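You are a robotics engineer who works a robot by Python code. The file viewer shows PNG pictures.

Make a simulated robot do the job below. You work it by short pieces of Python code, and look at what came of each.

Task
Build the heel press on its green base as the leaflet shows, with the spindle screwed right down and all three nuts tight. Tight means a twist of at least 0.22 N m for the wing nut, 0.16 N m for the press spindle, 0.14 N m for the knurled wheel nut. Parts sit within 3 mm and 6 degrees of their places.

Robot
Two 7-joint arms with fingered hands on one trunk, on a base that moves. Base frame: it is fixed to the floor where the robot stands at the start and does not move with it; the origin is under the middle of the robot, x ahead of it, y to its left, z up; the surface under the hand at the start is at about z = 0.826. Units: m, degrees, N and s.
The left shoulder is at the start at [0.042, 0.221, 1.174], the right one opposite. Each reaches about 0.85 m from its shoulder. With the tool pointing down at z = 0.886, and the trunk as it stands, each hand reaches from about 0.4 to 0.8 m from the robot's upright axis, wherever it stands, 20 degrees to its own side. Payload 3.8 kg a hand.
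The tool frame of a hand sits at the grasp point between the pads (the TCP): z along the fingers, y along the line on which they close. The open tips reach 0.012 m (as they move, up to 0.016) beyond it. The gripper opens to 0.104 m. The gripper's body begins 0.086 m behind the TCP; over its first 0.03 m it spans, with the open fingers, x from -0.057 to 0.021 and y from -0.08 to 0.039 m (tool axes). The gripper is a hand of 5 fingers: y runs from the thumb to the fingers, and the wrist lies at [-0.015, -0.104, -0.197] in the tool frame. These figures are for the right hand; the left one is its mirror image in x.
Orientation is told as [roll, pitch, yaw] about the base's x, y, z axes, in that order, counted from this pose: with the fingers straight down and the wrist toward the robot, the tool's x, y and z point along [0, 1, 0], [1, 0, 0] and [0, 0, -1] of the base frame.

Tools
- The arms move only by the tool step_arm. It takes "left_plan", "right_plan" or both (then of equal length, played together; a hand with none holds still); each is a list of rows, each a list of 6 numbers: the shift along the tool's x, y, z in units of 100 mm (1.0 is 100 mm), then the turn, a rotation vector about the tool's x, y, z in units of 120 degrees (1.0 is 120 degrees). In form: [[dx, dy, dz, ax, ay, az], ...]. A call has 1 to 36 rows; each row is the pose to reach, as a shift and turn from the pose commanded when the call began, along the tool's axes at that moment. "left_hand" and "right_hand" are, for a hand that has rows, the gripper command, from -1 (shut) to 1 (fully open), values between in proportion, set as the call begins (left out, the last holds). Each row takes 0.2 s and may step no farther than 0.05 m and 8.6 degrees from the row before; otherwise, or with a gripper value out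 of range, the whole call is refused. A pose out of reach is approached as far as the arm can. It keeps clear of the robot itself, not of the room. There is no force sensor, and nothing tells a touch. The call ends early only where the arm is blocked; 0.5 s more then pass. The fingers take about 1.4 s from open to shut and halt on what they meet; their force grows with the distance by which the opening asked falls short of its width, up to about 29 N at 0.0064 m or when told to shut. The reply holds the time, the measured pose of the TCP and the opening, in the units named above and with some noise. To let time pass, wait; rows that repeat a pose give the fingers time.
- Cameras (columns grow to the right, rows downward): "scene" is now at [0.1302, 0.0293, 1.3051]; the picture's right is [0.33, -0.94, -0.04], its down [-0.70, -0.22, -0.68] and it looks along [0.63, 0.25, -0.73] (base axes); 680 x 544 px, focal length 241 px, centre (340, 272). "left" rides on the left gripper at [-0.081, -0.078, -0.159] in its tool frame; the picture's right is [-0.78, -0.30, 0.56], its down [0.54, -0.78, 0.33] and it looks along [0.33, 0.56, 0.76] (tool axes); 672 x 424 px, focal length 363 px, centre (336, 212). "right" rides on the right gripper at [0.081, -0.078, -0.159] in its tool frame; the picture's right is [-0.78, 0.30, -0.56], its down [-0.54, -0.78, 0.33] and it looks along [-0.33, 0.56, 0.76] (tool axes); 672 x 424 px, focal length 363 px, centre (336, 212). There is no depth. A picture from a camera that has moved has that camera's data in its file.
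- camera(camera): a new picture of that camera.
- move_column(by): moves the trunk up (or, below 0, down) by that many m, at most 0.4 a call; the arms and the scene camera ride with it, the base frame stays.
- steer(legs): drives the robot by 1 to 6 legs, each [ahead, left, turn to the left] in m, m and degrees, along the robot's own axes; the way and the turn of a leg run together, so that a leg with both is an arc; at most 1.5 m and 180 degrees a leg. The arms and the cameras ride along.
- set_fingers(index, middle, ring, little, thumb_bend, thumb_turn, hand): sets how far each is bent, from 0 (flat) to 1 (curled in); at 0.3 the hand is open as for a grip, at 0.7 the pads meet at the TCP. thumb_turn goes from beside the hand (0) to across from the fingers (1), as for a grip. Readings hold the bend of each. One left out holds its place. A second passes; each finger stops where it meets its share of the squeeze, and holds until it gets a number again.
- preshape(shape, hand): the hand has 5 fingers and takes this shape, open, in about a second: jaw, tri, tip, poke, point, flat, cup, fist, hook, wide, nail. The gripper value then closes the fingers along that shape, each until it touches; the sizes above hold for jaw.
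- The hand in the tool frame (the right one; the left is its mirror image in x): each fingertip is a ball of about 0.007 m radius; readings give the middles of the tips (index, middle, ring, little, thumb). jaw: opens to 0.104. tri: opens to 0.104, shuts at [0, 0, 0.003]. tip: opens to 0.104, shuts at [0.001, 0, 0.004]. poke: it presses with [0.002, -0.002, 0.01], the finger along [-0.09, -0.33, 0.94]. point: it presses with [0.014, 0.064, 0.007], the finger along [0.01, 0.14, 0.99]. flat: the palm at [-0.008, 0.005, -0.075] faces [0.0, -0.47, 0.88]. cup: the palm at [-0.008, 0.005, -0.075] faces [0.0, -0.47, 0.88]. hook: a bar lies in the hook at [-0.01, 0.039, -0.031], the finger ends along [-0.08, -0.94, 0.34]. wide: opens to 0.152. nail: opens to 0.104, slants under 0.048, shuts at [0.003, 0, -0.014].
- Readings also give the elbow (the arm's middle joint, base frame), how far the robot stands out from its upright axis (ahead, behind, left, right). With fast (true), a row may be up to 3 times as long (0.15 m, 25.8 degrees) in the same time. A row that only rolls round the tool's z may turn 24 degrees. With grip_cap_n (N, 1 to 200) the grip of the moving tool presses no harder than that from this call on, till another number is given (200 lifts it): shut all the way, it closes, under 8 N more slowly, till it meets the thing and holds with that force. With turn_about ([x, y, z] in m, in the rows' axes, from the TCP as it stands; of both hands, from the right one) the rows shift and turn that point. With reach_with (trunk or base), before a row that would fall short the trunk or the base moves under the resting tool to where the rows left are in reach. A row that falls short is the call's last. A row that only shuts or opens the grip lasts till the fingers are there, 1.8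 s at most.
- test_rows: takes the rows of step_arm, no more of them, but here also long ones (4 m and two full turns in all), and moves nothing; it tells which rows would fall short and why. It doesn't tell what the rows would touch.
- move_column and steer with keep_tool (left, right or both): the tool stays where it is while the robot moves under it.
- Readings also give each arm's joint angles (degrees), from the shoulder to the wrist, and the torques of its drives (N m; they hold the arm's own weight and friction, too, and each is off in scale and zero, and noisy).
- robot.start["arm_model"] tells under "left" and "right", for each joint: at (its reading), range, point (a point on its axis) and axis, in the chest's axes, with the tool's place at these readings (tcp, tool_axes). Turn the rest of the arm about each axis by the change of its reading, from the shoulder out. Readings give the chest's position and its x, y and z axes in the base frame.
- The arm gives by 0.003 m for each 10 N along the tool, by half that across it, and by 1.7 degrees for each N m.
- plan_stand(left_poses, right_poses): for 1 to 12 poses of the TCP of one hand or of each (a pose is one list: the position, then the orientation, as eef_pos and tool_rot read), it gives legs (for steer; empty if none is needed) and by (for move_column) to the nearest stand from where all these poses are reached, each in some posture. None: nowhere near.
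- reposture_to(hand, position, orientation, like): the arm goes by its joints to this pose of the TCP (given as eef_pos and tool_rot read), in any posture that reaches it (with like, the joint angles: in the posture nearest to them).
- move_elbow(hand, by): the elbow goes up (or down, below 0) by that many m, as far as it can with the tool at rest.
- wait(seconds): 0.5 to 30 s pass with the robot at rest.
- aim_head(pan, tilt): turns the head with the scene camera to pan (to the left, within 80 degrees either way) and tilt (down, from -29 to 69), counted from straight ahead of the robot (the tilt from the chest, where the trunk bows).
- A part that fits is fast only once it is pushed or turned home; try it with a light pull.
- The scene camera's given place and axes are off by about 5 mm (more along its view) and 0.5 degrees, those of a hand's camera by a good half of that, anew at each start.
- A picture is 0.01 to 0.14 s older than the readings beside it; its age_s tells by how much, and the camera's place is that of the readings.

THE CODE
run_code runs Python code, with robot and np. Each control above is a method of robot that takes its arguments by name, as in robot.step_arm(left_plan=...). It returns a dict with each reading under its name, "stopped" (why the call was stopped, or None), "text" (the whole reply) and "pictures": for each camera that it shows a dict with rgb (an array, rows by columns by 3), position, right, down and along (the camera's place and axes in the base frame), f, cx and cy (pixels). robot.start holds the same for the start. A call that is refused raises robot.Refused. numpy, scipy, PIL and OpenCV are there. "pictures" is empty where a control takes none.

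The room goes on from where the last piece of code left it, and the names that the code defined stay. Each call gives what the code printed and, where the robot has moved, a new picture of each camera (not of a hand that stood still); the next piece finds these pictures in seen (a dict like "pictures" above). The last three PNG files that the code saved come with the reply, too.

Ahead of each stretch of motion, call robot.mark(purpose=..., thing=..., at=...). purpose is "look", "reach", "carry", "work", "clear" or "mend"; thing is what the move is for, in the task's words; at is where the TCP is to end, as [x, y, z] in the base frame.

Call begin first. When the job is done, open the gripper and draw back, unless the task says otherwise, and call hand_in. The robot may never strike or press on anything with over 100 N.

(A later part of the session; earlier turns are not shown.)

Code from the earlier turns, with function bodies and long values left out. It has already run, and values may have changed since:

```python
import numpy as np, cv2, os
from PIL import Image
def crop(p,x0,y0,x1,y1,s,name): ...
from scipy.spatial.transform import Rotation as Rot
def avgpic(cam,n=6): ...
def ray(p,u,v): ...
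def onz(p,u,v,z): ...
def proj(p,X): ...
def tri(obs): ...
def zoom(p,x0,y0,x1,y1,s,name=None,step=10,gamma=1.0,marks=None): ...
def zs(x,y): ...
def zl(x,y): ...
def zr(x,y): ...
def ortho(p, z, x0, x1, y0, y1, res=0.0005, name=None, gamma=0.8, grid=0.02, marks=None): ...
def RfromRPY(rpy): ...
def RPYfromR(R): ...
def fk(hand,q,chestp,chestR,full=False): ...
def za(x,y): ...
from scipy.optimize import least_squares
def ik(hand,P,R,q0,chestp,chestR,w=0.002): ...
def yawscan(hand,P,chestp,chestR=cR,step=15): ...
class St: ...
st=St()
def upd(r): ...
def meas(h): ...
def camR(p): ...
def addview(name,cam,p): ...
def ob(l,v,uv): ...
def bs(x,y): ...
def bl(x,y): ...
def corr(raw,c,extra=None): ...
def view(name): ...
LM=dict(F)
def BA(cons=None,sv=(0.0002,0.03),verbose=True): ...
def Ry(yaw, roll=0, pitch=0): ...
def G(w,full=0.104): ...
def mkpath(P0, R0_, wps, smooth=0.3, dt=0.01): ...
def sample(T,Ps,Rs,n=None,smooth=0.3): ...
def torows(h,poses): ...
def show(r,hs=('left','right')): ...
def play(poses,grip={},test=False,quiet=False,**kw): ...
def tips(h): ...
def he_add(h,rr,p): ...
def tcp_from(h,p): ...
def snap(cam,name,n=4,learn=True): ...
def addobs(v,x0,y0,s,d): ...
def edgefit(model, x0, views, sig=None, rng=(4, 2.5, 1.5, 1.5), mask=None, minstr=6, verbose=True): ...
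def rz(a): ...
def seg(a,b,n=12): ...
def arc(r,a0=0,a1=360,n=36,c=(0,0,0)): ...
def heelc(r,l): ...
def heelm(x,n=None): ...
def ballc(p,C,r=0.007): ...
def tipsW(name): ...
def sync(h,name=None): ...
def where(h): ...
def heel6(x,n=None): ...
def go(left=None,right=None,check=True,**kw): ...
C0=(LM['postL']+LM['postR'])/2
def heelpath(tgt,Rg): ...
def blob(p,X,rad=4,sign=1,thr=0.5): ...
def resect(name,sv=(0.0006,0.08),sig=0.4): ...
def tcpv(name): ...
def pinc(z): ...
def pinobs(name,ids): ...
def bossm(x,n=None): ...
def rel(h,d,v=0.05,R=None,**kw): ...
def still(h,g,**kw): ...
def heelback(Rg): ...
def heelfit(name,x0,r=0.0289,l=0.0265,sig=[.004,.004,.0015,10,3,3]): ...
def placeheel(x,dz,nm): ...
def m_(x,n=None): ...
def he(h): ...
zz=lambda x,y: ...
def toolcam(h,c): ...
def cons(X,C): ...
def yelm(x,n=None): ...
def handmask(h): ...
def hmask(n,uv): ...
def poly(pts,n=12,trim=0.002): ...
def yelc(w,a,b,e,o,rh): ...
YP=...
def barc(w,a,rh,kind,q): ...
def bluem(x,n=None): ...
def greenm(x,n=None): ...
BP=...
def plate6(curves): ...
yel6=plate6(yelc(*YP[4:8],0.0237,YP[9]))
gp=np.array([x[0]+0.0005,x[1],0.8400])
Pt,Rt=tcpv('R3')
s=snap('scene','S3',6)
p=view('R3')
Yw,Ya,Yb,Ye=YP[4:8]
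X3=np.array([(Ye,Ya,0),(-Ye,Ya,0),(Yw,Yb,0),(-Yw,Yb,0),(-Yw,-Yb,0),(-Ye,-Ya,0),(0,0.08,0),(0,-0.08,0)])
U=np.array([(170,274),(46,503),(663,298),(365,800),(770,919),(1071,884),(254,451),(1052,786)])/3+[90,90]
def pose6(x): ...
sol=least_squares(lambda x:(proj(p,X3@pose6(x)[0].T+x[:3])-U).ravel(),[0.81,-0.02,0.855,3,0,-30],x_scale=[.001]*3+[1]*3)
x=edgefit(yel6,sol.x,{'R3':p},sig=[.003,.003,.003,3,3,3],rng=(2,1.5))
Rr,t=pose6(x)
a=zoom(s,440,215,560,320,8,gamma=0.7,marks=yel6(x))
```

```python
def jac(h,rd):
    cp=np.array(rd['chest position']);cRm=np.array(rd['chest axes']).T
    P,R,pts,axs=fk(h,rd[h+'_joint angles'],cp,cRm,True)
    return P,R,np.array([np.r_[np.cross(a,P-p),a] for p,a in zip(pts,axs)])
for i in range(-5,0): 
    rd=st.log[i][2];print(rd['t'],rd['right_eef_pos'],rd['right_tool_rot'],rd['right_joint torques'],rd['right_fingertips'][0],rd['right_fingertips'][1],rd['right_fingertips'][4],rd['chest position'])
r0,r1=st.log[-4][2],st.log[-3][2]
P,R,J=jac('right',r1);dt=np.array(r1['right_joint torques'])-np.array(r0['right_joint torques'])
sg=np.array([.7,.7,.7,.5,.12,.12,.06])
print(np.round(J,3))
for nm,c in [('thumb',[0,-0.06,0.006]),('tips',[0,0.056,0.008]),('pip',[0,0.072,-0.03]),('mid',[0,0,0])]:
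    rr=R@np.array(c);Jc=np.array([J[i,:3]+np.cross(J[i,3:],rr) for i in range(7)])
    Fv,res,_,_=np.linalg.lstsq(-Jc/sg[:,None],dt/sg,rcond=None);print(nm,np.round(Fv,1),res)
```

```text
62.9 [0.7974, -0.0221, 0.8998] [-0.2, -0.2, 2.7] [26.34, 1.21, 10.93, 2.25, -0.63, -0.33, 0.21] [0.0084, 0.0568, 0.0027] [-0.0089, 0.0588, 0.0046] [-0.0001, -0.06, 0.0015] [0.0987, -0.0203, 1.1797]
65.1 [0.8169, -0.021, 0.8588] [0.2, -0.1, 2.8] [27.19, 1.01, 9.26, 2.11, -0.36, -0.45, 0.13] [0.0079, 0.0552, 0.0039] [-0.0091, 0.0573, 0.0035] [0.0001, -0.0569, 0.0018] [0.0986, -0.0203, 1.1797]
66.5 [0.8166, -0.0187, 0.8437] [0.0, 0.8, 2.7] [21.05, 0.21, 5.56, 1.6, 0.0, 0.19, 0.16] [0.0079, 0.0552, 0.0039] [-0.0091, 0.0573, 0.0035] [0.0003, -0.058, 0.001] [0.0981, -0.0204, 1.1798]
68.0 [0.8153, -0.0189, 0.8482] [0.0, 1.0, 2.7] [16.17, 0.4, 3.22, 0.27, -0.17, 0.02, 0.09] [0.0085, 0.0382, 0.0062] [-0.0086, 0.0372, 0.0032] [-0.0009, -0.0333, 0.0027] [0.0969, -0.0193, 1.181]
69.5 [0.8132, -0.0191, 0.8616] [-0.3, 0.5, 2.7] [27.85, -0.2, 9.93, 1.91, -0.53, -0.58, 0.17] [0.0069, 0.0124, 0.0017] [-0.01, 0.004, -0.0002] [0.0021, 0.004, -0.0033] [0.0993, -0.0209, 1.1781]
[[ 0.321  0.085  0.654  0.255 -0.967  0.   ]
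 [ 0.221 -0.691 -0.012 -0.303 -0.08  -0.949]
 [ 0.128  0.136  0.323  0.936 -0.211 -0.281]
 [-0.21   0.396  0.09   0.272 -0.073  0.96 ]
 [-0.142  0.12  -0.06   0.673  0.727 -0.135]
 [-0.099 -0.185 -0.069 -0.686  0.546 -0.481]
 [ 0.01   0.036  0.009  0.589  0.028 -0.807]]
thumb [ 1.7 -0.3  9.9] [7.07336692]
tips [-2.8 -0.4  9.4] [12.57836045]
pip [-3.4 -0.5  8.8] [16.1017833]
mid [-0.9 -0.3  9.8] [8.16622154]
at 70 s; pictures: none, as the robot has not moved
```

```python
def fingers(h,**k):
    r=upd(robot.set_fingers(hand=h,**k));tips(h);return r
def yelfit(name,x0,sig=[.004,.004,.004,4,4,8],rng=(8,6,4,2,1.5),mask=None):
    x=edgefit(yel6,x0,{name:view(name)},sig=sig,rng=rng,mask=mask);return x
robot.mark(purpose='mend',thing='yellow plate',at=[0.82,-0.0195,0.844])
fingers('right',index=0.61,middle=0.61,thumb_bend=0.69)
r=go(right=[([0.820,-0.0195,0.8445],None,0.025)]);tips('right')
p=snap('right','R4');s=snap('scene','S4',4)
zoom(p,60,90,520,424,2.8,'a.png',gamma=0.6);zoom(s,440,215,560,320,8,'b.png',gamma=0.7)
```

```text
right fingers w 0.018 bend [0.6, 0.59, 1.0, 1.0, 0.69, 1.0] tips [[0.008, 0.0218, 0.001], [-0.0095, 0.0218, 0.0023], [-0.0246, -0.004, -0.0651], [-0.0373, -0.0048, -0.0705], [-0.0023, -0.0089, 0.003]]
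t=72.6 stopped=None
 right pos [ 0.8195 -0.0191  0.8437] rot [-0.3, 0.5, 2.7] w 0.0174 err(mm) [-0.5  0.4 -0.8] (deg) [-0.3  0.5 -0. ]
   q [77.9, 26.1, -80.1, 58.7, -134.4, 58.4, -125.8] tq [27.58, 0.55, 9.24, 2.51, -0.52, -0.54, 0.15] elbow [0.4739, -0.2538, 1.0893]
 TEXT: ["right joints allow a turn about the tool's z of: [50.0, -30.0]"]
right fingers w 0.0174 bend [0.61, 0.62, 1.0, 1.0, 0.69, 1.0] tips [[0.008, 0.0218, 0.001], [-0.0079, 0.0188, 0.003], [-0.0246, -0.004, -0.0651], [-0.0373, -0.0048, -0.0705], [-0.0023, -0.0089, 0.003]]
at 73 s; pictures: scene, right, a.png, b.png
```

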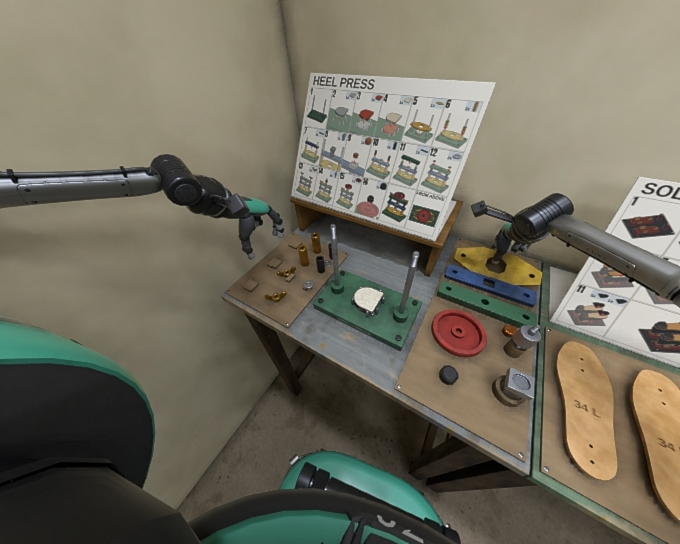

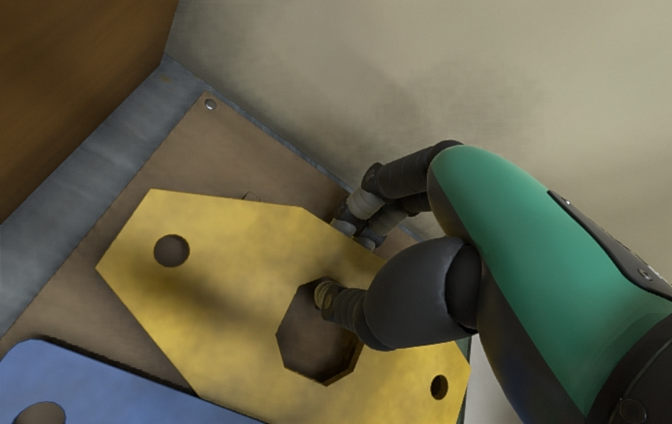

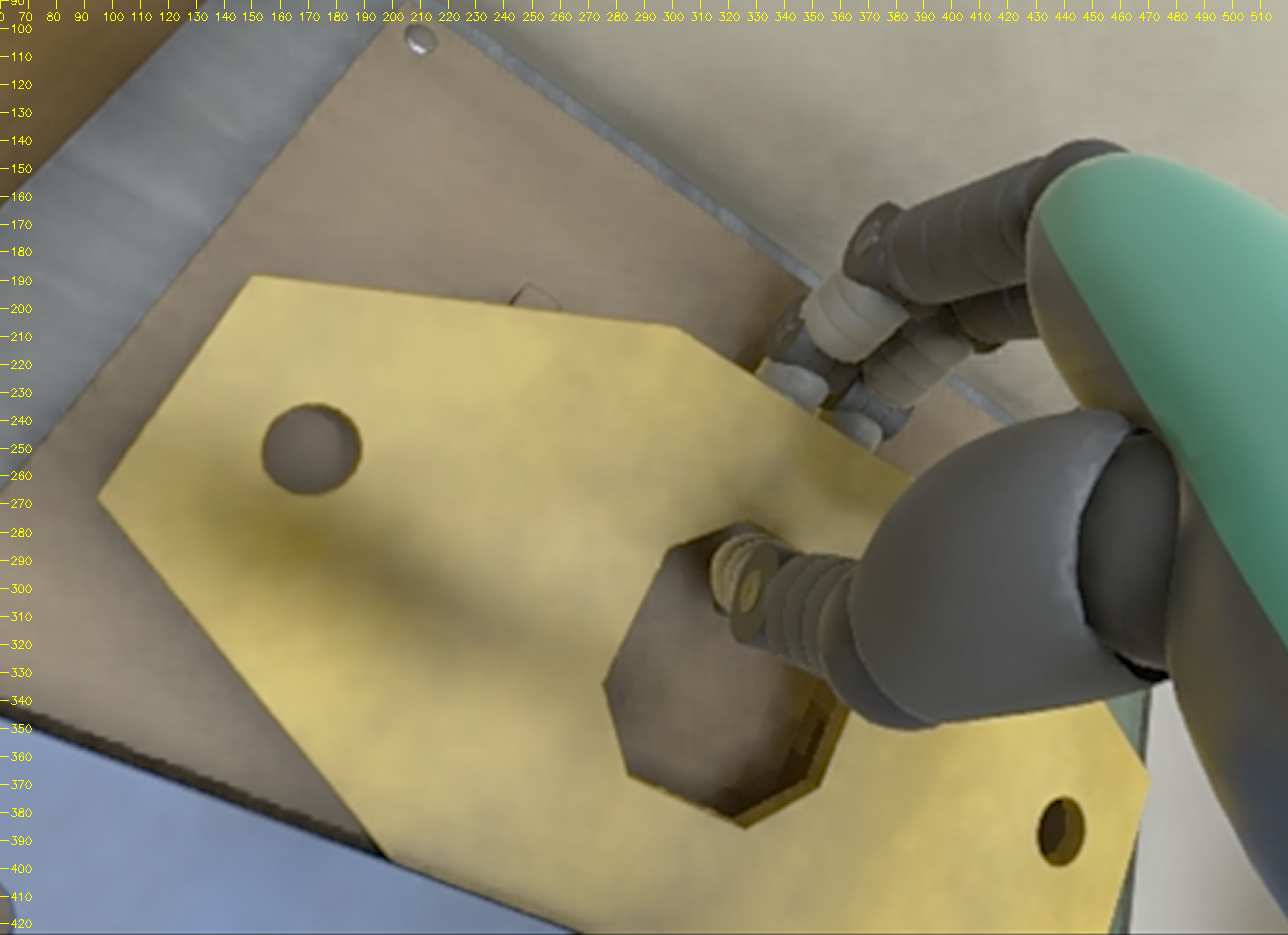

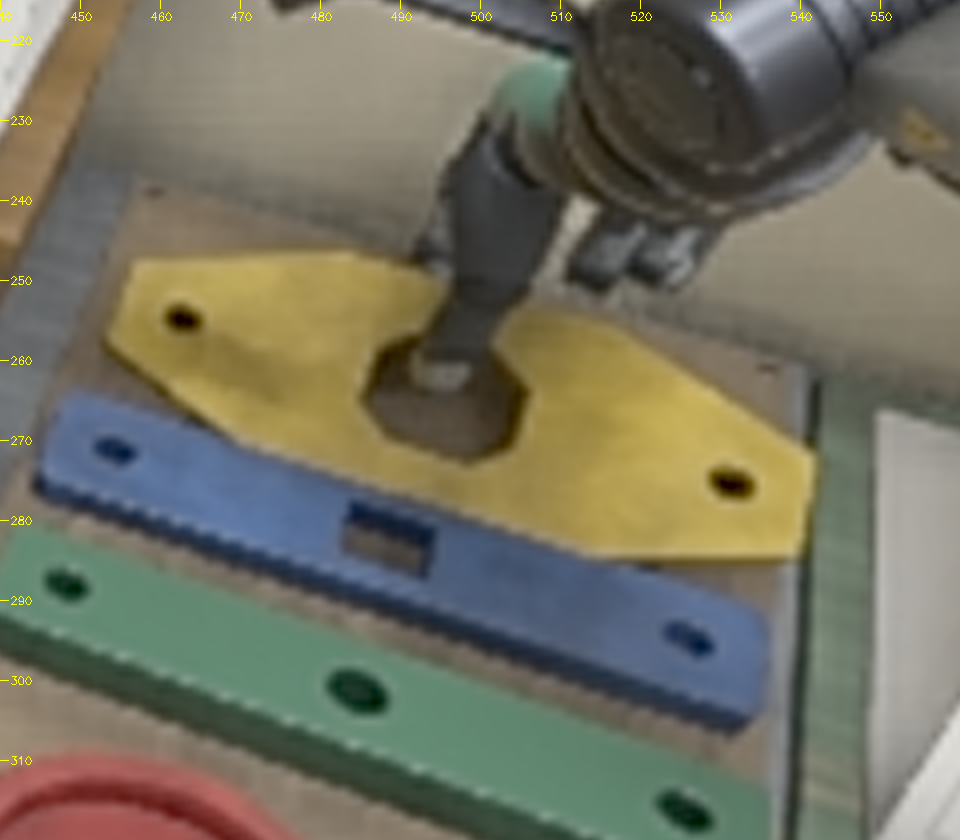

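```python
p=view('R4')
X3=np.array([(Ye,Ya,0),(-Ye,Ya,0),(Yw,Yb,0),(-Ye,-Ya,0),(0,0.08,0),(0,-0.08,0)])
U=np.array([(251,275),(97,495),(678,326),(1150,775),(312,449),(1061,831)])/2.8+[60,90]
sol=least_squares(lambda x:(proj(p,X3@pose6(x)[0].T+x[:3])-U).ravel(),[0.8,-0.02,0.845,5,0,-15],x_scale=[.001]*3+[1]*3);print(np.round(sol.x,4),np.round(sol.fun,1))
x=yelfit('R4',sol.x,rng=(2,1.5))
print(np.round(tipsW('R4'),4))
print('block corner',onz(p,60+528/2.8,90+284/2.8,0.8362))
b=edgefit(bluem,BP,{'R4':p,'S4':view('S4')},sig=[.003,.003,.0005,3]+[.0001]*4,mask=hmask,rng=(2,1.5,1.2))
```

```text
[ 7.99400e-01 -2.40000e-02  8.45400e-01  1.30329e+01 -5.41100e+00
 -4.96840e+01] [-12.    5.7  10.2  -1.8   6.6  -3.3 -15.2  25.1  -1.1   0.1  10.6 -25.2]
fit [ 7.98400e-01 -2.45000e-02  8.46400e-01  1.17669e+01 -3.20410e+00
 -4.72693e+01] n {'R4': 58} med 0.45
[[ 0.8409 -0.0107  0.8414]
 [ 0.8387 -0.0267  0.8395]
 [ 0.8172 -0.0442  0.9078]
 [ 0.817  -0.0569  0.9132]
 [ 0.8107 -0.0224  0.8397]]
block corner [0.83472235 0.04112988 0.8362    ]
fit [ 0.7266 -0.0245  0.8399  4.0564  0.0221  0.0997  0.0066  0.0127] n {'R4': 29, 'S4': 200} med 0.19
at 73 s; pictures: none, as the robot has not moved
```

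```python
X3[3]=(Ye,-Ya,0)
sol=least_squares(lambda x:(proj(p,X3@pose6(x)[0].T+x[:3])-U).ravel(),[0.8,-0.02,0.845,5,0,-15],x_scale=[.001]*3+[1]*3);print(np.round(sol.x,4),np.round(sol.fun,1))
x=yelfit('R4',sol.x,rng=(2,1.5))
Rr,t=pose6(x);print(np.round(np.array([(Yw,Yb,0),(Yw,-Yb,0),(-Yw,Yb,0),(-Yw,-Yb,0),(0.0237,0,0),(-0.0237,0,0)])@Rr.T+t,4))
zoom(p,60,90,520,424,2.4,'a.png',gamma=0.6,marks=yel6(x)+bluem(BP)+[ballc(p,c) for c in tipsW('R4')[[0,1,4]]])
```

```text
[  0.7925  -0.0252   0.8438   4.4396   0.2162 -15.1049] [ 0.4 -0.4 -0.2  0.5 -0.5 -0.2  0.3  0.8  0.2  0.1 -0.3 -0.7]
fit [  0.7922  -0.0253   0.8442   4.3535   0.2459 -13.3637] n {'R4': 170} med 0.23
[[ 0.8337  0.018   0.8549]
 [ 0.8399 -0.0618  0.8546]
 [ 0.7446  0.0112  0.8337]
 [ 0.7507 -0.0686  0.8334]
 [ 0.8152 -0.0236  0.8496]
 [ 0.7692 -0.0271  0.8387]]
at 73 s; pictures: a.png
```

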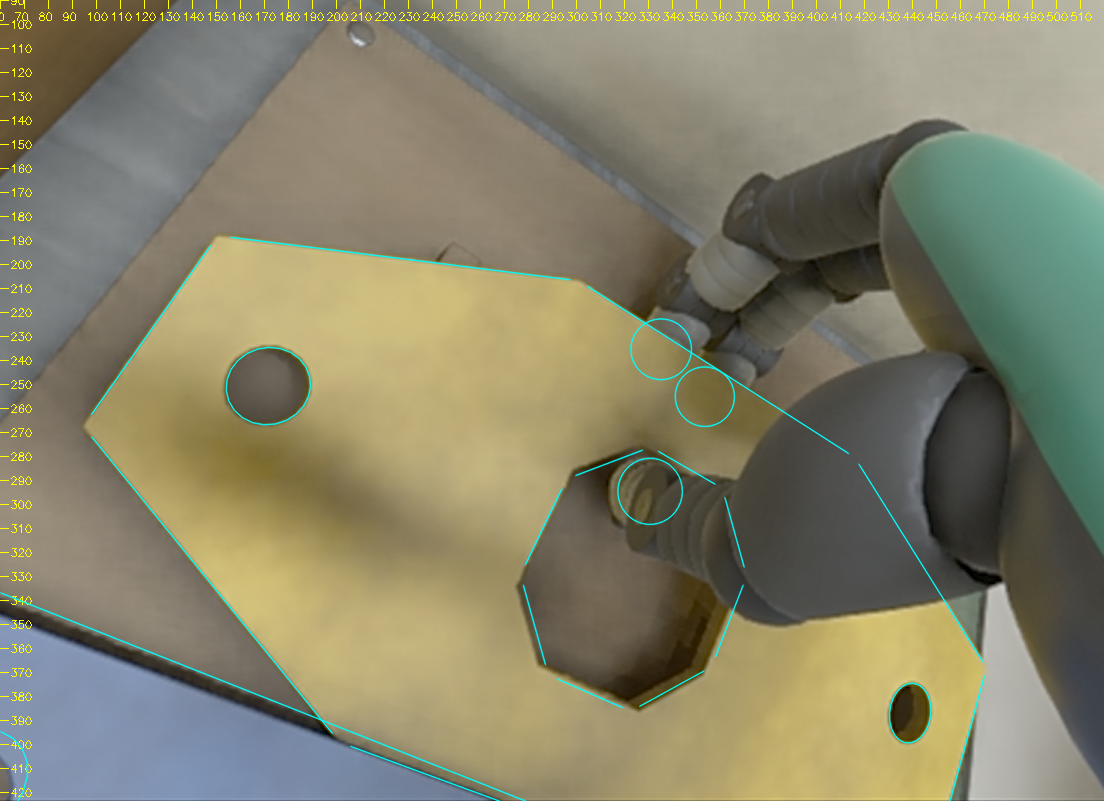

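```python
obsC=[('Bs',279.3,2),('Bs',298.5,122),('As',200,2),('As',242.5,140),('Bl',260,19),('Bl',400,165),('Al',60,29),('Al',200,127)]
rows=[];rhs=[]
for n,u,v in obsC:
    o,d=ray(view(n),u,v);nn=np.array([-d[1],d[0]]);nn/=np.linalg.norm(nn);rows.append(nn);rhs.append(nn@o[:2]);print(n,np.degrees(np.arctan2(d[1],d[0])))
c=np.linalg.lstsq(np.array(rows),np.array(rhs),rcond=None)[0];print(c,np.array(rows)@c-rhs)
print('wall x at y=-0.02',c[0]+(c[1]+0.02)*np.tan(np.radians(3.5)))
print([np.round(onz(view('As'),*za(*pt),0),3) for pt in [(385,910),(300,1085),(222,1245)]])
```

```text
Bs 43.875373826222265
Bs 43.57206253732038
As 40.70095621504796
As 40.67203275430394
Bl 26.13671394983997
Bl 26.270543745327775
Al 28.999207029791446
Al 30.243452750480508
[0.85187175 0.65268262] [-0.00210124  0.00256338 -0.00079054 -0.00030959 -0.00147281 -0.0028787
  0.00926212 -0.00428954]
wall x at y=-0.02 0.8930147856667762
[array([ 0.406,  0.63 , -0.   ]), array([0.084, 0.607, 0.   ]), array([-0.13 ,  0.593,  0.   ])]
at 73 s; pictures: none, as the robot has not moved
```

```python
r=go(right=[([0.8305,-0.0205,0.8440],None,0.02)]);tips('right')
fingers('right',index=0.48,middle=0.48)
p=snap('right','R5');s=snap('scene','S5',4)
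x=yelfit('R5',[0.803,-0.025,0.843,4.3,0,0],rng=(10,7,4,2,1.5),sig=[.004,.004,.001,4,1,3]);print(np.round(tipsW('R5'),4))
zoom(p,60,90,520,424,2.4,'a.png',gamma=0.6,marks=yel6(x)+[ballc(p,c) for c in tipsW('R5')[[0,1,4]]]);zoom(s,440,215,560,320,8,'b.png',gamma=0.7,marks=yel6(x))
```

```text
t=73.8 stopped=None
 right pos [ 0.8293 -0.0202  0.8428] rot [-0.3, 0.5, 2.7] w 0.0128 err(mm) [-1.2  0.3 -1.2] (deg) [-0.3  0.5 -0. ]
   q [78.3, 24.2, -79.8, 54.5, -133.4, 57.1, -128.1] tq [29.04, 0.66, 8.63, 2.47, -0.69, -0.61, 0.24] elbow [0.4764, -0.2463, 1.0906]
 TEXT: ["right joints allow a turn about the tool's z of: [40.0, -20.0]"]
right fingers w 0.0128 bend [0.59, 0.62, 1.0, 1.0, 0.74, 1.0] tips [[0.008, 0.0229, 0.002], [-0.009, 0.0177, 0.0019], [-0.0246, -0.004, -0.0651], [-0.0373, -0.0048, -0.0705], [-0.0006, -0.0028, 0.0009]]
right fingers w 0.0325 bend [0.48, 0.45, 1.0, 1.0, 0.69, 1.0] tips [[0.0079, 0.0371, 0.0015], [-0.0077, 0.0404, 0.0021], [-0.0246, -0.004, -0.0651], [-0.0373, -0.0048, -0.0705], [-0.0006, -0.0107, 0.0025]]
fit [ 0.8094 -0.0241  0.841   4.4792  0.2151  0.3742] n {'R5': 187} med 0.24
[[ 0.8665 -0.0112  0.8406]
 [ 0.8705 -0.0266  0.84  ]
 [ 0.8274 -0.0452  0.9076]
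 [ 0.8272 -0.0579  0.9131]
 [ 0.8191 -0.0218  0.84  ]]
at 75 s; pictures: scene, right, a.png, b.png
```

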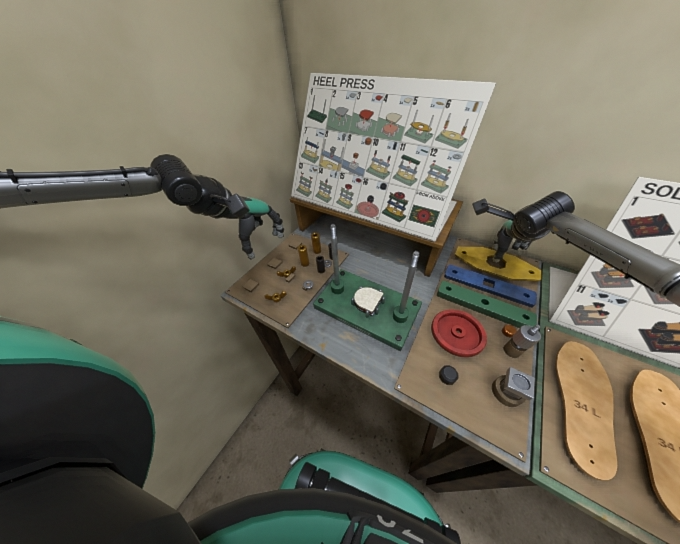

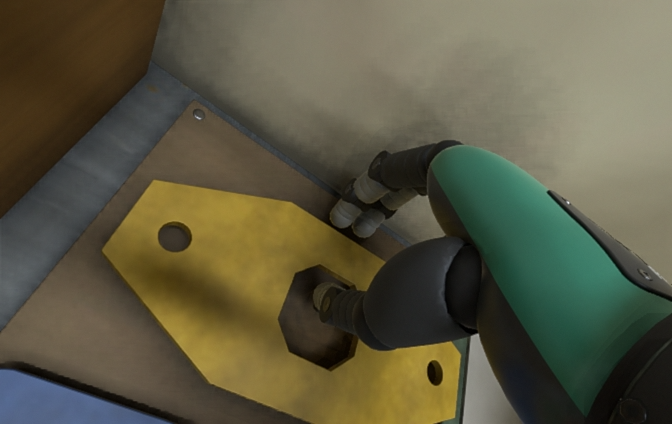

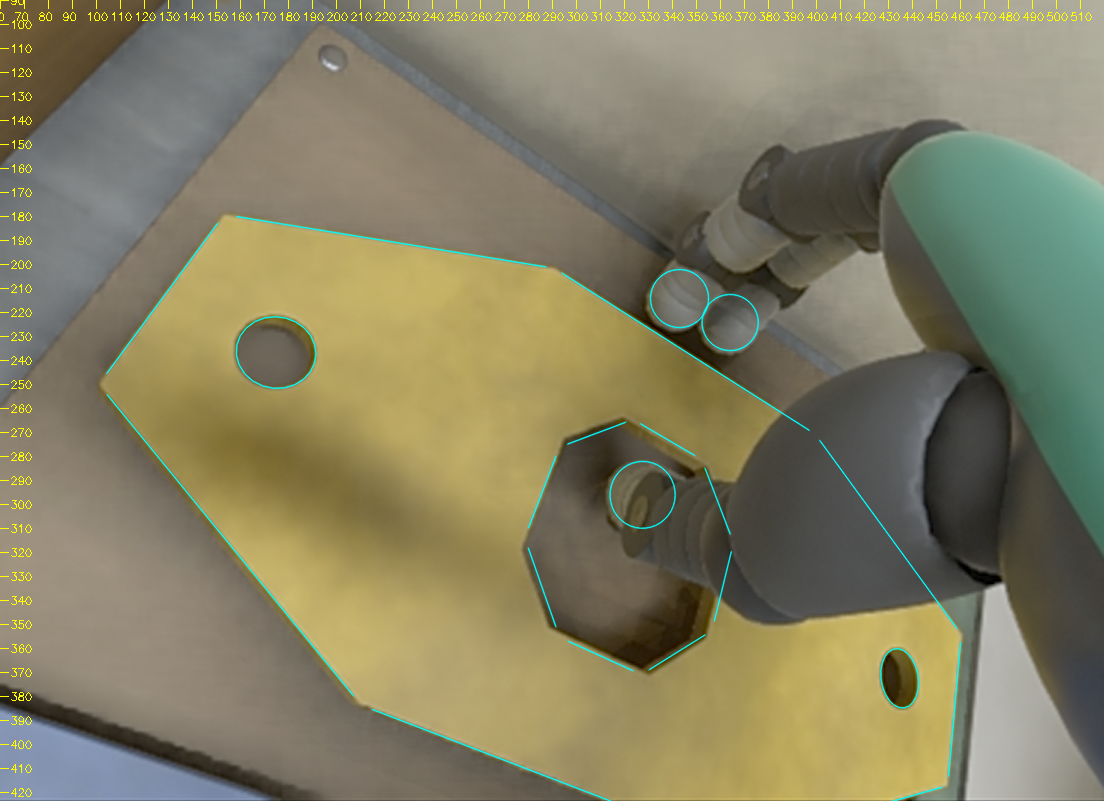

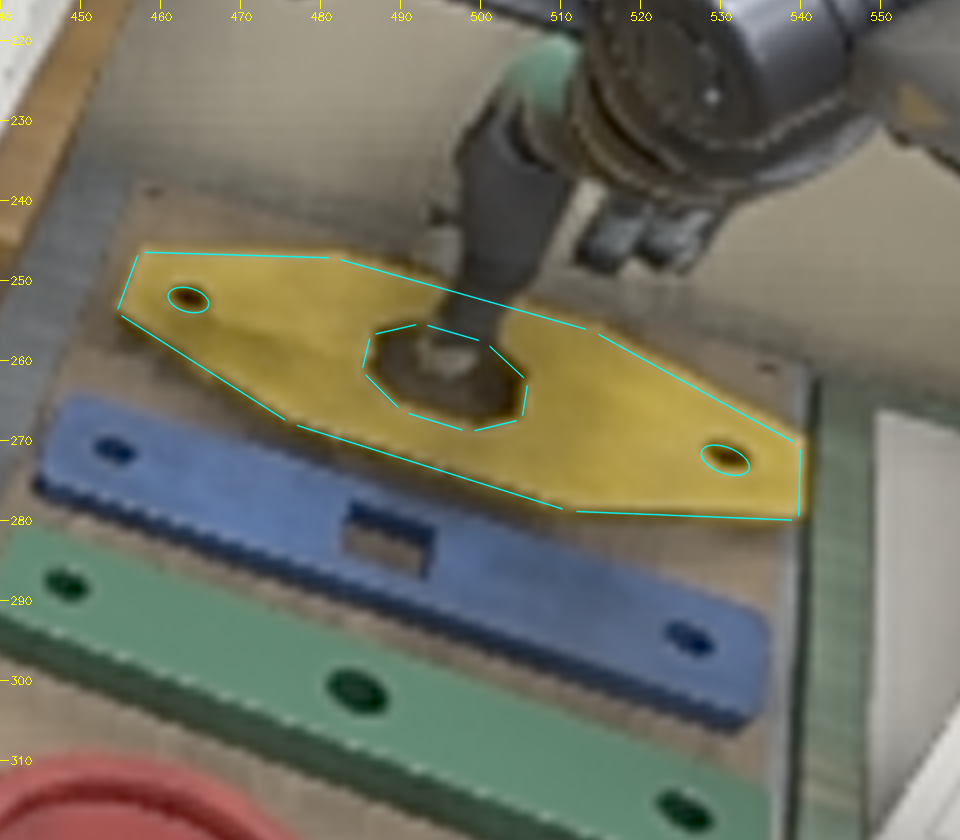

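```python
sync('right','R5')
P0,Rc0=st.cmd['right'];th=np.array(st.r['right_fingertips'][4]);T0=P0+Rc0@th
def about(T,R,loc): return T-R@loc
wp=[]
for f,adv in [(0.33,0.002),(0.66,0.004),(1,0.007),(1,0.0172)]:
    R=Rot.from_euler('y',-26*f,degrees=True).as_matrix()@Rc0
    wp.append((about(T0+[adv,-0.0015*f,0],R,th),R,0.02,25))
r=go(right=wp);tips('right')
p=snap('right','R6')
x=yelfit('R6',[0.819,-0.024,0.842,4.5,0,0],rng=(10,7,4,2,1.5),sig=[.004,.004,.001,4,1,1]);print(np.round(tipsW('R6'),4))
zoom(p,60,90,520,424,2.4,'a.png',gamma=0.6,marks=yel6(x)+[ballc(p,c) for c in tipsW('R6')[[0,1,4]]])
```

```text
sync right [-0.7 -0.2 -1.6] [-0.25  0.4  -0.13]
t=77.6 stopped=None
 right pos [ 0.8457 -0.0209  0.8466] rot [-1.4, -25.7, 3.1] w 0.0198 err(mm) [ 0.9  1.3 -0.2] (deg) [ 0.1 -0.1  0.3]
   q [89.2, 29.1, -113.0, 70.5, -163.5, 48.5, -78.3] tq [25.76, -0.1, 10.1, -1.09, -0.84, 0.51, 0.18] elbow [0.4816, -0.2718, 1.1294]
 TEXT: ["right joints allow a turn about the tool's z of: [70.0, -70.0]"]
right fingers w 0.0198 bend [0.48, 0.48, 1.0, 1.0, 0.76, 1.0] tips [[0.0061, 0.0347, 0.0049], [-0.0113, 0.0365, 0.0033], [-0.0246, -0.004, -0.0651], [-0.0373, -0.0048, -0.0705], [0.0004, 0.0024, -0.0016]]
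fit [ 0.8218 -0.0247  0.841   3.0319  0.1873  0.2295] n {'R6': 183} med 0.21
[[ 0.8774 -0.015   0.8585]
 [ 0.879  -0.0323  0.8612]
 [ 0.8134 -0.0474  0.9055]
 [ 0.8109 -0.0601  0.9103]
 [ 0.8457 -0.0223  0.8505]]
at 78 s; pictures: scene, right, a.png
```

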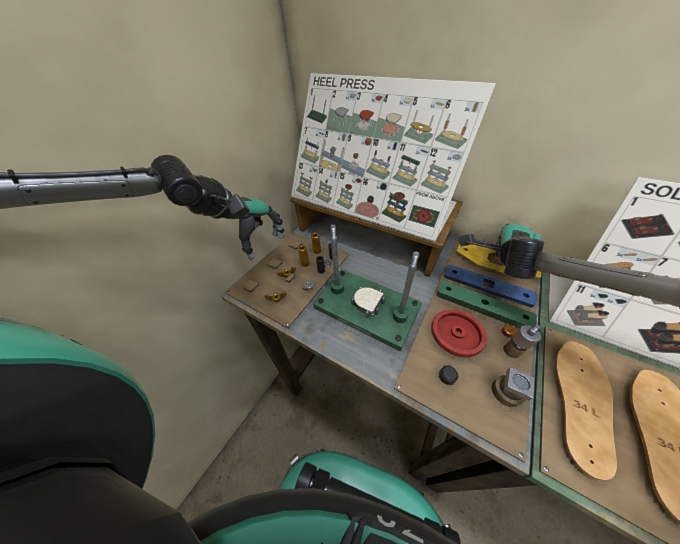

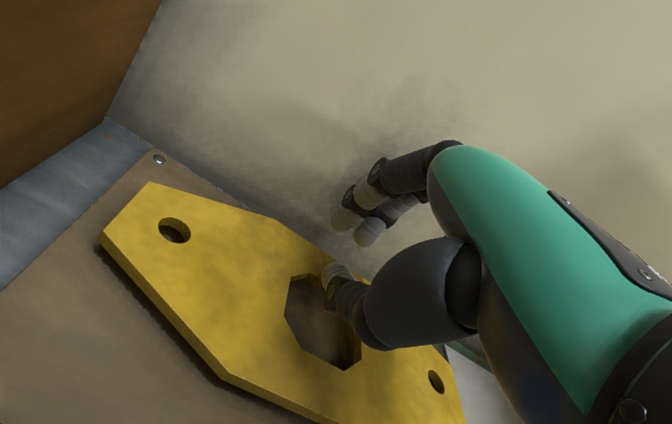

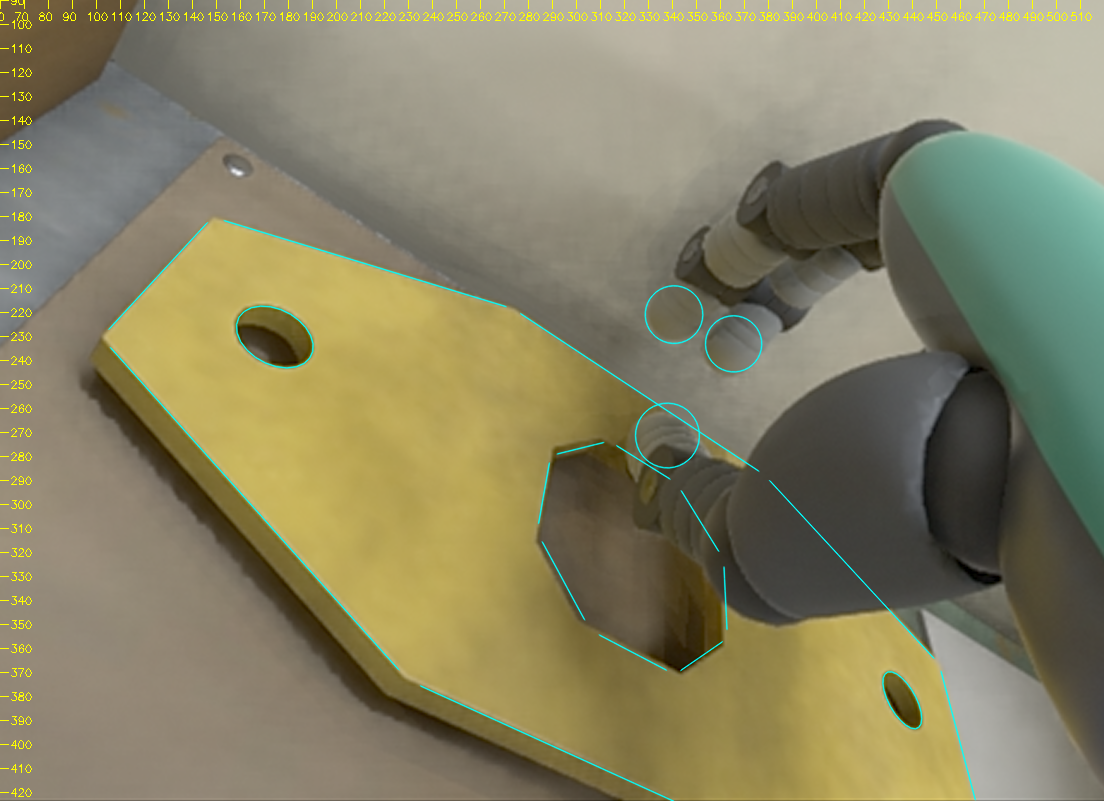

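```python
Rg=Ry(3.0,0,-1.0)
robot.mark(purpose='reach',thing='yellow plate',at=[0.8213,-0.0247,0.8395])
r=go(right=[([0.838,-0.022,0.862],Ry(3,-1,-18),0.06),([0.815,-0.0247,0.872],Rg,0.06)],quiet=True)
r=go(right=[([0.816,-0.0247,0.871],Rg,0.002),([0.820,-0.0247,0.858],Rg,0.02)],gr=G(0.1));tips('right')
p=snap('right','R7');sync('right','R7')
x=yelfit('R7',[0.8218,-0.0247,0.8417,3.0,0,0],rng=(5,3,2,1.5),sig=[.004,.004,.001,4,.5,.5],mask=hmask);print(np.round(tipsW('R7')[[0,1,4]],4))
zoom(p,60,90,520,424,2.4,'a.png',gamma=0.6,marks=yel6(x)+[ballc(p,c) for c in tipsW('R7')[[0,1,4]]])
```

```text
t=86.3 stopped=None
 right pos [ 0.819  -0.0239  0.8579] rot [0.1, -1.1, 3.5] w 0.0934 err(mm) [-1.   0.8 -0.1] (deg) [ 0.1 -0.1  0.5]
   q [94.6, 27.7, -109.2, 62.8, -117.9, 48.4, -116.0] tq [27.92, 0.62, 8.96, -0.91, -0.46, -0.19, 0.2] elbow [0.4855, -0.2606, 1.1542]
 TEXT: ["right joints allow a turn about the tool's z of: [50.0, -30.0]"]
right tri w 0.0934 bend [0.32, 0.32, 0.95, 0.96, 0.35, 0.98] tips [[0.0094, 0.0575, 0.0037], [-0.0091, 0.0562, 0.0041], [-0.025, -0.0064, -0.0552], [-0.0356, -0.0093, -0.0622], [0.0001, -0.0578, 0.0019]]
sync right [-1.2  0.3  1.4] [ 0.05 -0.03  0.61]
fit [ 0.8223 -0.0238  0.8427  3.2861 -0.0689  0.6744] n {'R7': 157} med 0.16
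[[ 0.8756 -0.0114  0.8567]
 [ 0.8755 -0.0299  0.8563]
 [ 0.7611 -0.0279  0.8564]]
at 87 s; pictures: scene, right, a.png
```

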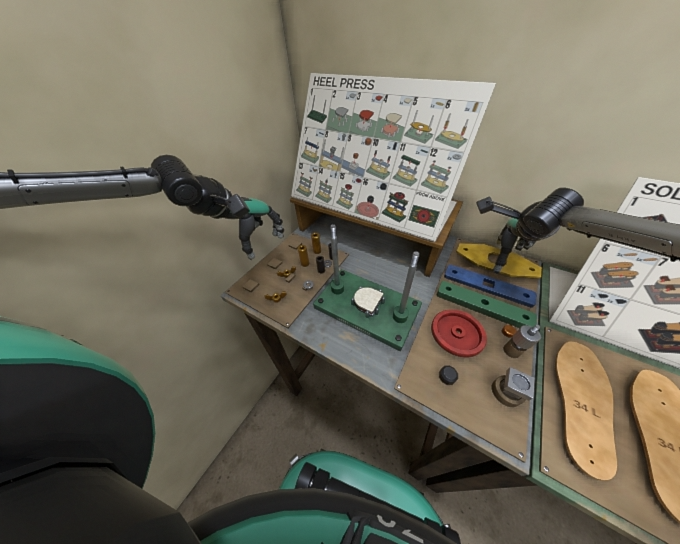

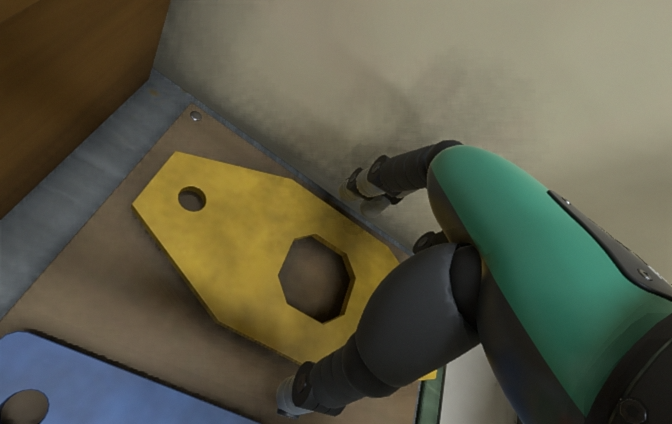

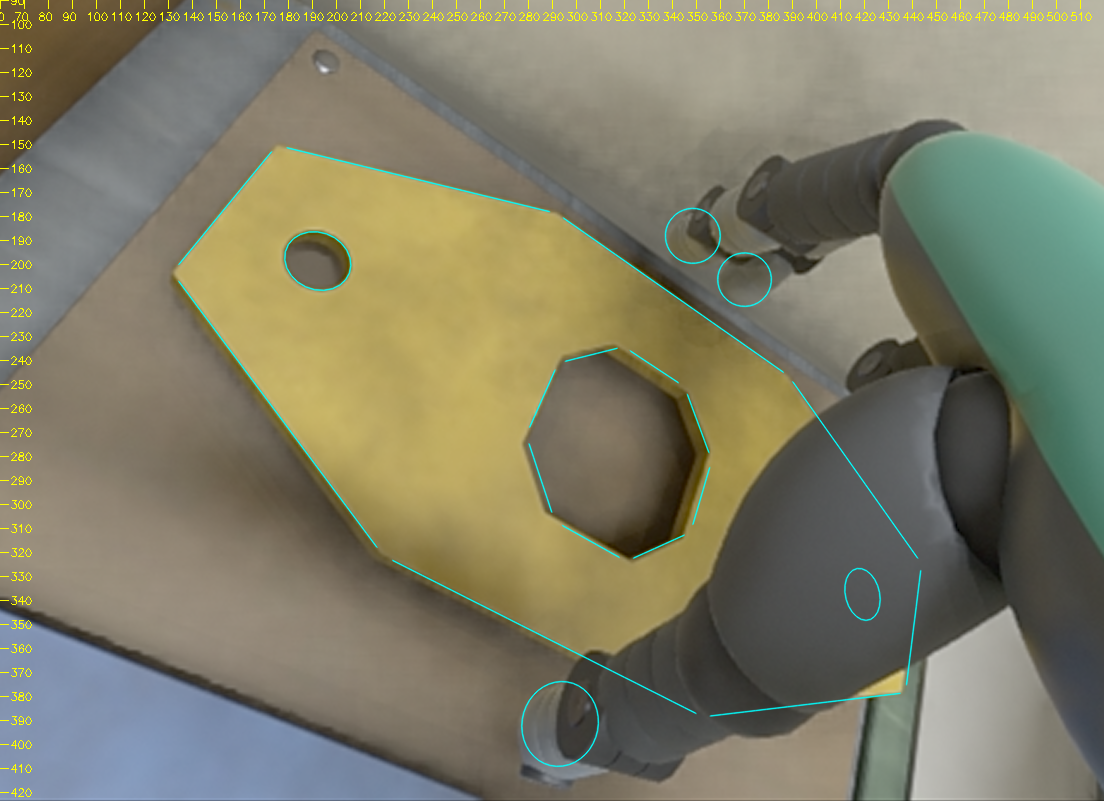

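```python
def force(h,r0,r1=None):
    r1=r1 or st.r
    P,R,J=jac(h,r1);dt=np.array(r1[h+'_joint torques'])-np.array(r0[h+'_joint torques'])
    sg=np.array([.7,.7,.7,.5,.15,.15,.06])
    return np.round(np.linalg.lstsq(-J[:,:3]/sg[:,None],dt/sg,rcond=None)[0],1)
r0=dict(st.r)
gp=np.array([x[0]-0.0008,x[1],0.8400]);Rg=Ry(x[3],0,-1.0)
r=go(right=[(gp+[0,0,0.014],Rg,0.02),(gp,None,0.025)]);P,R=where('right');Fz=force('right',r0);print(Fz);tips('right')
if Fz[2]<5 and (P[2]+st.r['right_eef_pos'][2])/2<0.8415:
    r=still('right',-1,grip_cap_n=15,quiet=True);tips('right');where('right');print(force('right',r0))
p=snap('right','R8')
x=yelfit('R8',[*x[:4],0,0],rng=(5,3,2,1.5),sig=[.004,.004,.002,4,2,3],mask=hmask);print(np.round(tipsW('R8')[[0,1,4]],4))
zoom(p,60,90,520,424,2.4,'a.png',gamma=0.6,marks=yel6(x)+[ballc(p,c) for c in tipsW('R8')[[0,1,4]]])
```

```text
t=90.6 stopped=None
 right pos [ 0.822  -0.024   0.8392] rot [0.0, -1.1, 3.1] w 0.0934 err(mm) [ 0.5 -0.2 -0.8] (deg) [ 0.  -0.1 -0.2]
   q [92.5, 26.1, -109.5, 59.7, -118.5, 46.8, -115.4] tq [26.73, 0.76, 9.2, -1.09, -0.3, -0.36, 0.18] elbow [0.4852, -0.2545, 1.1462]
 TEXT: ["right joints allow a turn about the tool's z of: [50.0, -30.0]"]
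right at [ 0.8216 -0.0237  0.8398] [ 0.03 -1.05  3.1 ] err [ 0.1  0.1 -0.2] [ 0.04 -0.04 -0.18]
[-1.1 -0.8  2.1]
right tri w 0.0934 bend [0.32, 0.32, 0.95, 0.96, 0.35, 0.98] tips [[0.0094, 0.0575, 0.0037], [-0.0091, 0.0562, 0.0041], [-0.025, -0.0064, -0.0552], [-0.0356, -0.0093, -0.0622], [0.0001, -0.0578, 0.0019]]
right tri w 0.0876 bend [0.35, 0.36, 0.98, 0.99, 0.39, 0.98] tips [[0.0091, 0.0511, 0.0036], [-0.0092, 0.0516, 0.0039], [-0.0245, -0.0072, -0.06], [-0.035, -0.0076, -0.0662], [-0.0004, -0.0493, 0.0025]]
right at [ 0.8216 -0.0239  0.8399] [ 0.03 -1.01  3.09] err [ 0.1 -0.2 -0.1] [ 0.03 -0.   -0.2 ]
[ 0.2 -0.2  0.8]
fit [ 0.8206 -0.0239  0.842   3.4175 -0.3178  0.6756] n {'R8': 129} med 0.15
[[ 0.8722 -0.0121  0.8372]
 [ 0.8737 -0.0303  0.8369]
 [ 0.7724 -0.027   0.8366]]
at 92 s; pictures: scene, right, a.png
```

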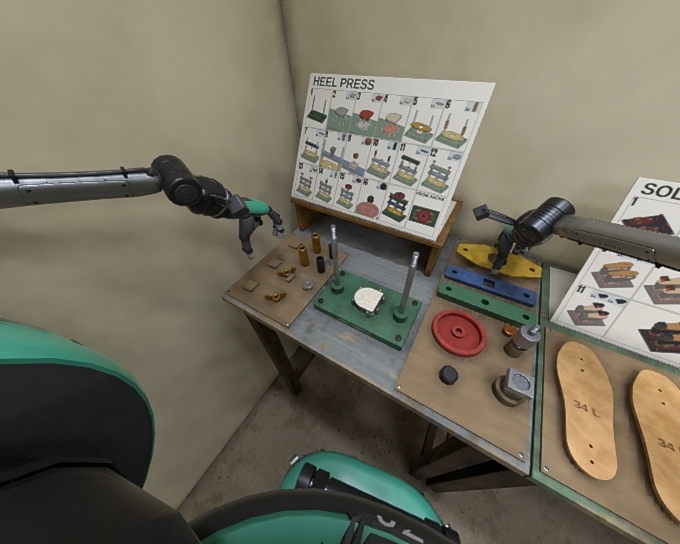

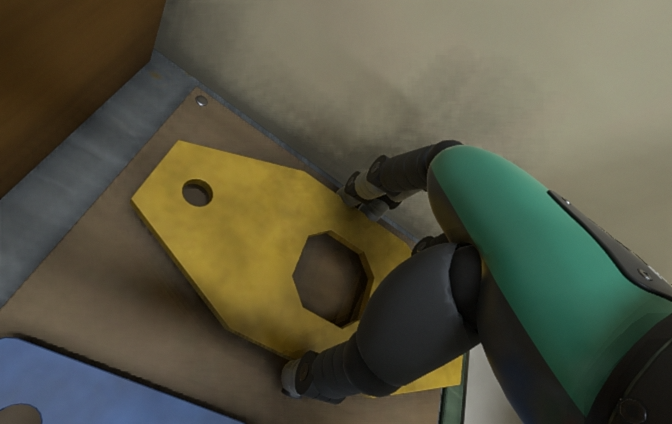

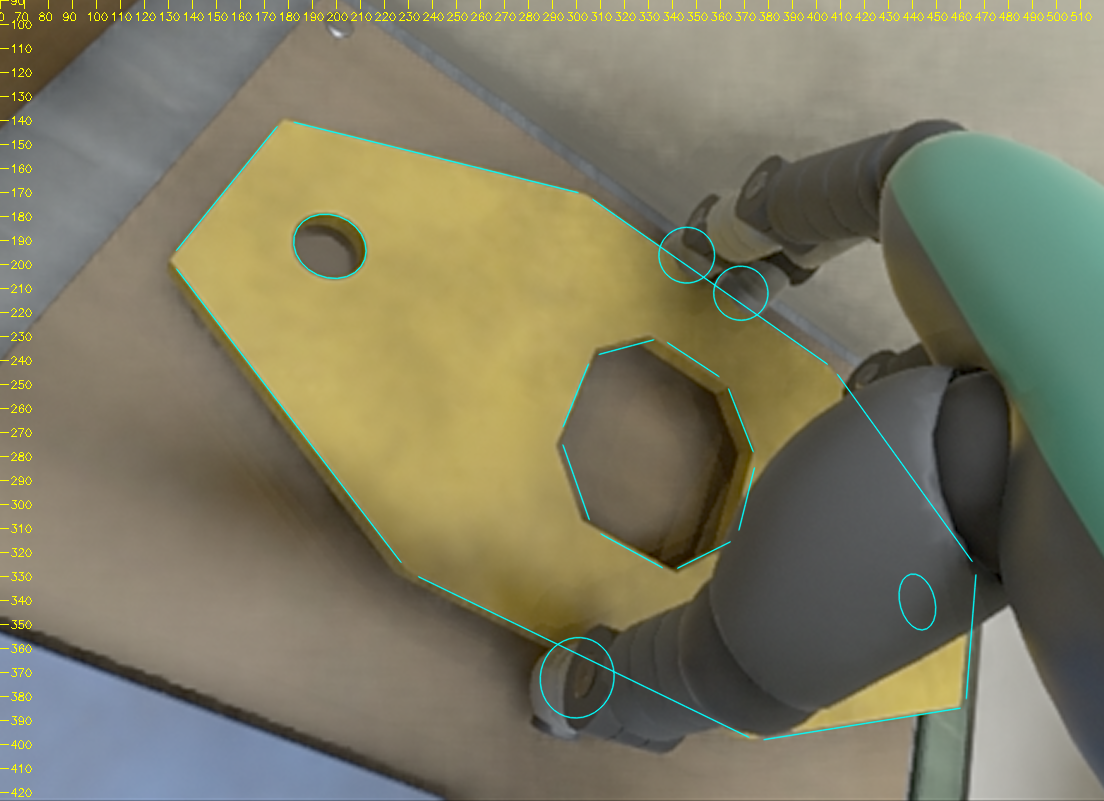

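```python
C0=(LM['postL']+LM['postR'])/2;d=LM['postL']-LM['postR'];YB=np.degrees(np.arctan2(-d[0],d[1]));print(C0,YB)
robot.mark(purpose='carry',thing='yellow plate',at=[C0[0],C0[1],0.87])
r0=dict(st.r)
r=rel('right',[-0.004,0,0.025],0.04,quiet=True);tips('right');print(force('right',r0))
p=snap('right','R9');Pt,Rt=tcpv('R9')
x=yelfit('R9',[*(x[:3]+[-0.004,0,0.025]),*x[3:]],rng=(5,3,2,1.5),sig=[.004,.004,.002,4,2,3],mask=hmask)
def inhand(name,x):
    Pt,Rt=tcpv(name);Ro,t=pose6(x);return Rt.T@(t-Pt),Rt.T@Ro
def toolfor(ih,t,Ro):
    R=Ro@ih[1].T;return np.array(t)-R@ih[0],R
ih=inhand('R9',x);print(ih[0])
if st.r['right_width']>0.082 and abs(x[4])<3 and abs(x[5])<4:
    Pg,Rg=toolfor(ih,[C0[0],C0[1],1.044],rz(YB));print(Pg,RPYfromR(Rg))
    r=go(right=[([0.79,-0.026,0.91],None,0.1),([0.69,-0.026,1.01],Rg,0.18),([0.60,0.02,1.062],Rg,0.18),(Pg+[0.005,-0.02,0.02],Rg,0.18),(Pg+[0,0,0.012],Rg,0.08),(Pg,Rg,0.04)]);tips('right')
    p=snap('right','R10');Pt,Rt=tcpv('R10')
    x=yelfit('R10',[*(Pt+Rt@ih[0]),YB,0,0],rng=(5,3,2,1.5),sig=[.003,.003,.002,3,2,3],mask=hmask)
    zoom(p,60,90,520,424,2.8,'a.png',gamma=0.7,marks=yel6(x)+[LM['postL'],LM['postR']])
```

```text
[0.51181527 0.1936335  1.03213371] 3.4790777487681406
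right tri w 0.0877 bend [0.35, 0.36, 1.0, 1.0, 0.4, 0.98] tips [[0.0091, 0.0511, 0.0036], [-0.0092, 0.0516, 0.0039], [-0.0252, -0.004, -0.0661], [-0.0374, -0.0059, -0.071], [-0.0004, -0.0493, 0.0025]]
[-0.4  0.1 -3.8]
fit [ 0.8167 -0.0244  0.8677  3.5149 -0.4698  0.6647] n {'R9': 122} med 0.26
[ 0.00036097 -0.00058739 -0.00150889]
[0.51246486 0.19331862 1.04250636] [ 0.47845775 -1.71042822  2.99223647]
t=97.3 stopped=None
 right pos [0.5157 0.195  1.0416] rot [0.6, -1.7, 2.9] w 0.0876 err(mm) [ 3.2  1.7 -0.9] (deg) [ 0.1  0.  -0.1]
   q [116.6, 5.0, -97.9, 97.7, -108.5, 90.3, -75.4] tq [21.72, 2.2, 11.24, -2.2, -1.08, 0.27, 0.3] elbow [0.4629, -0.1504, 1.2748]
 TEXT: ["right joints allow a turn about the tool's z of: [80.0, -80.0]"]
right tri w 0.0876 bend [0.35, 0.36, 1.0, 1.0, 0.4, 0.98] tips [[0.0091, 0.0511, 0.0036], [-0.0092, 0.0516, 0.0039], [-0.0252, -0.004, -0.0661], [-0.0374, -0.0059, -0.071], [-0.0004, -0.0493, 0.0025]]
fit [ 0.5144  0.1947  1.0438  3.3322 -0.6255 -0.3152] n {'R10': 130} med 0.23
at 97 s; pictures: scene, right, a.png
```

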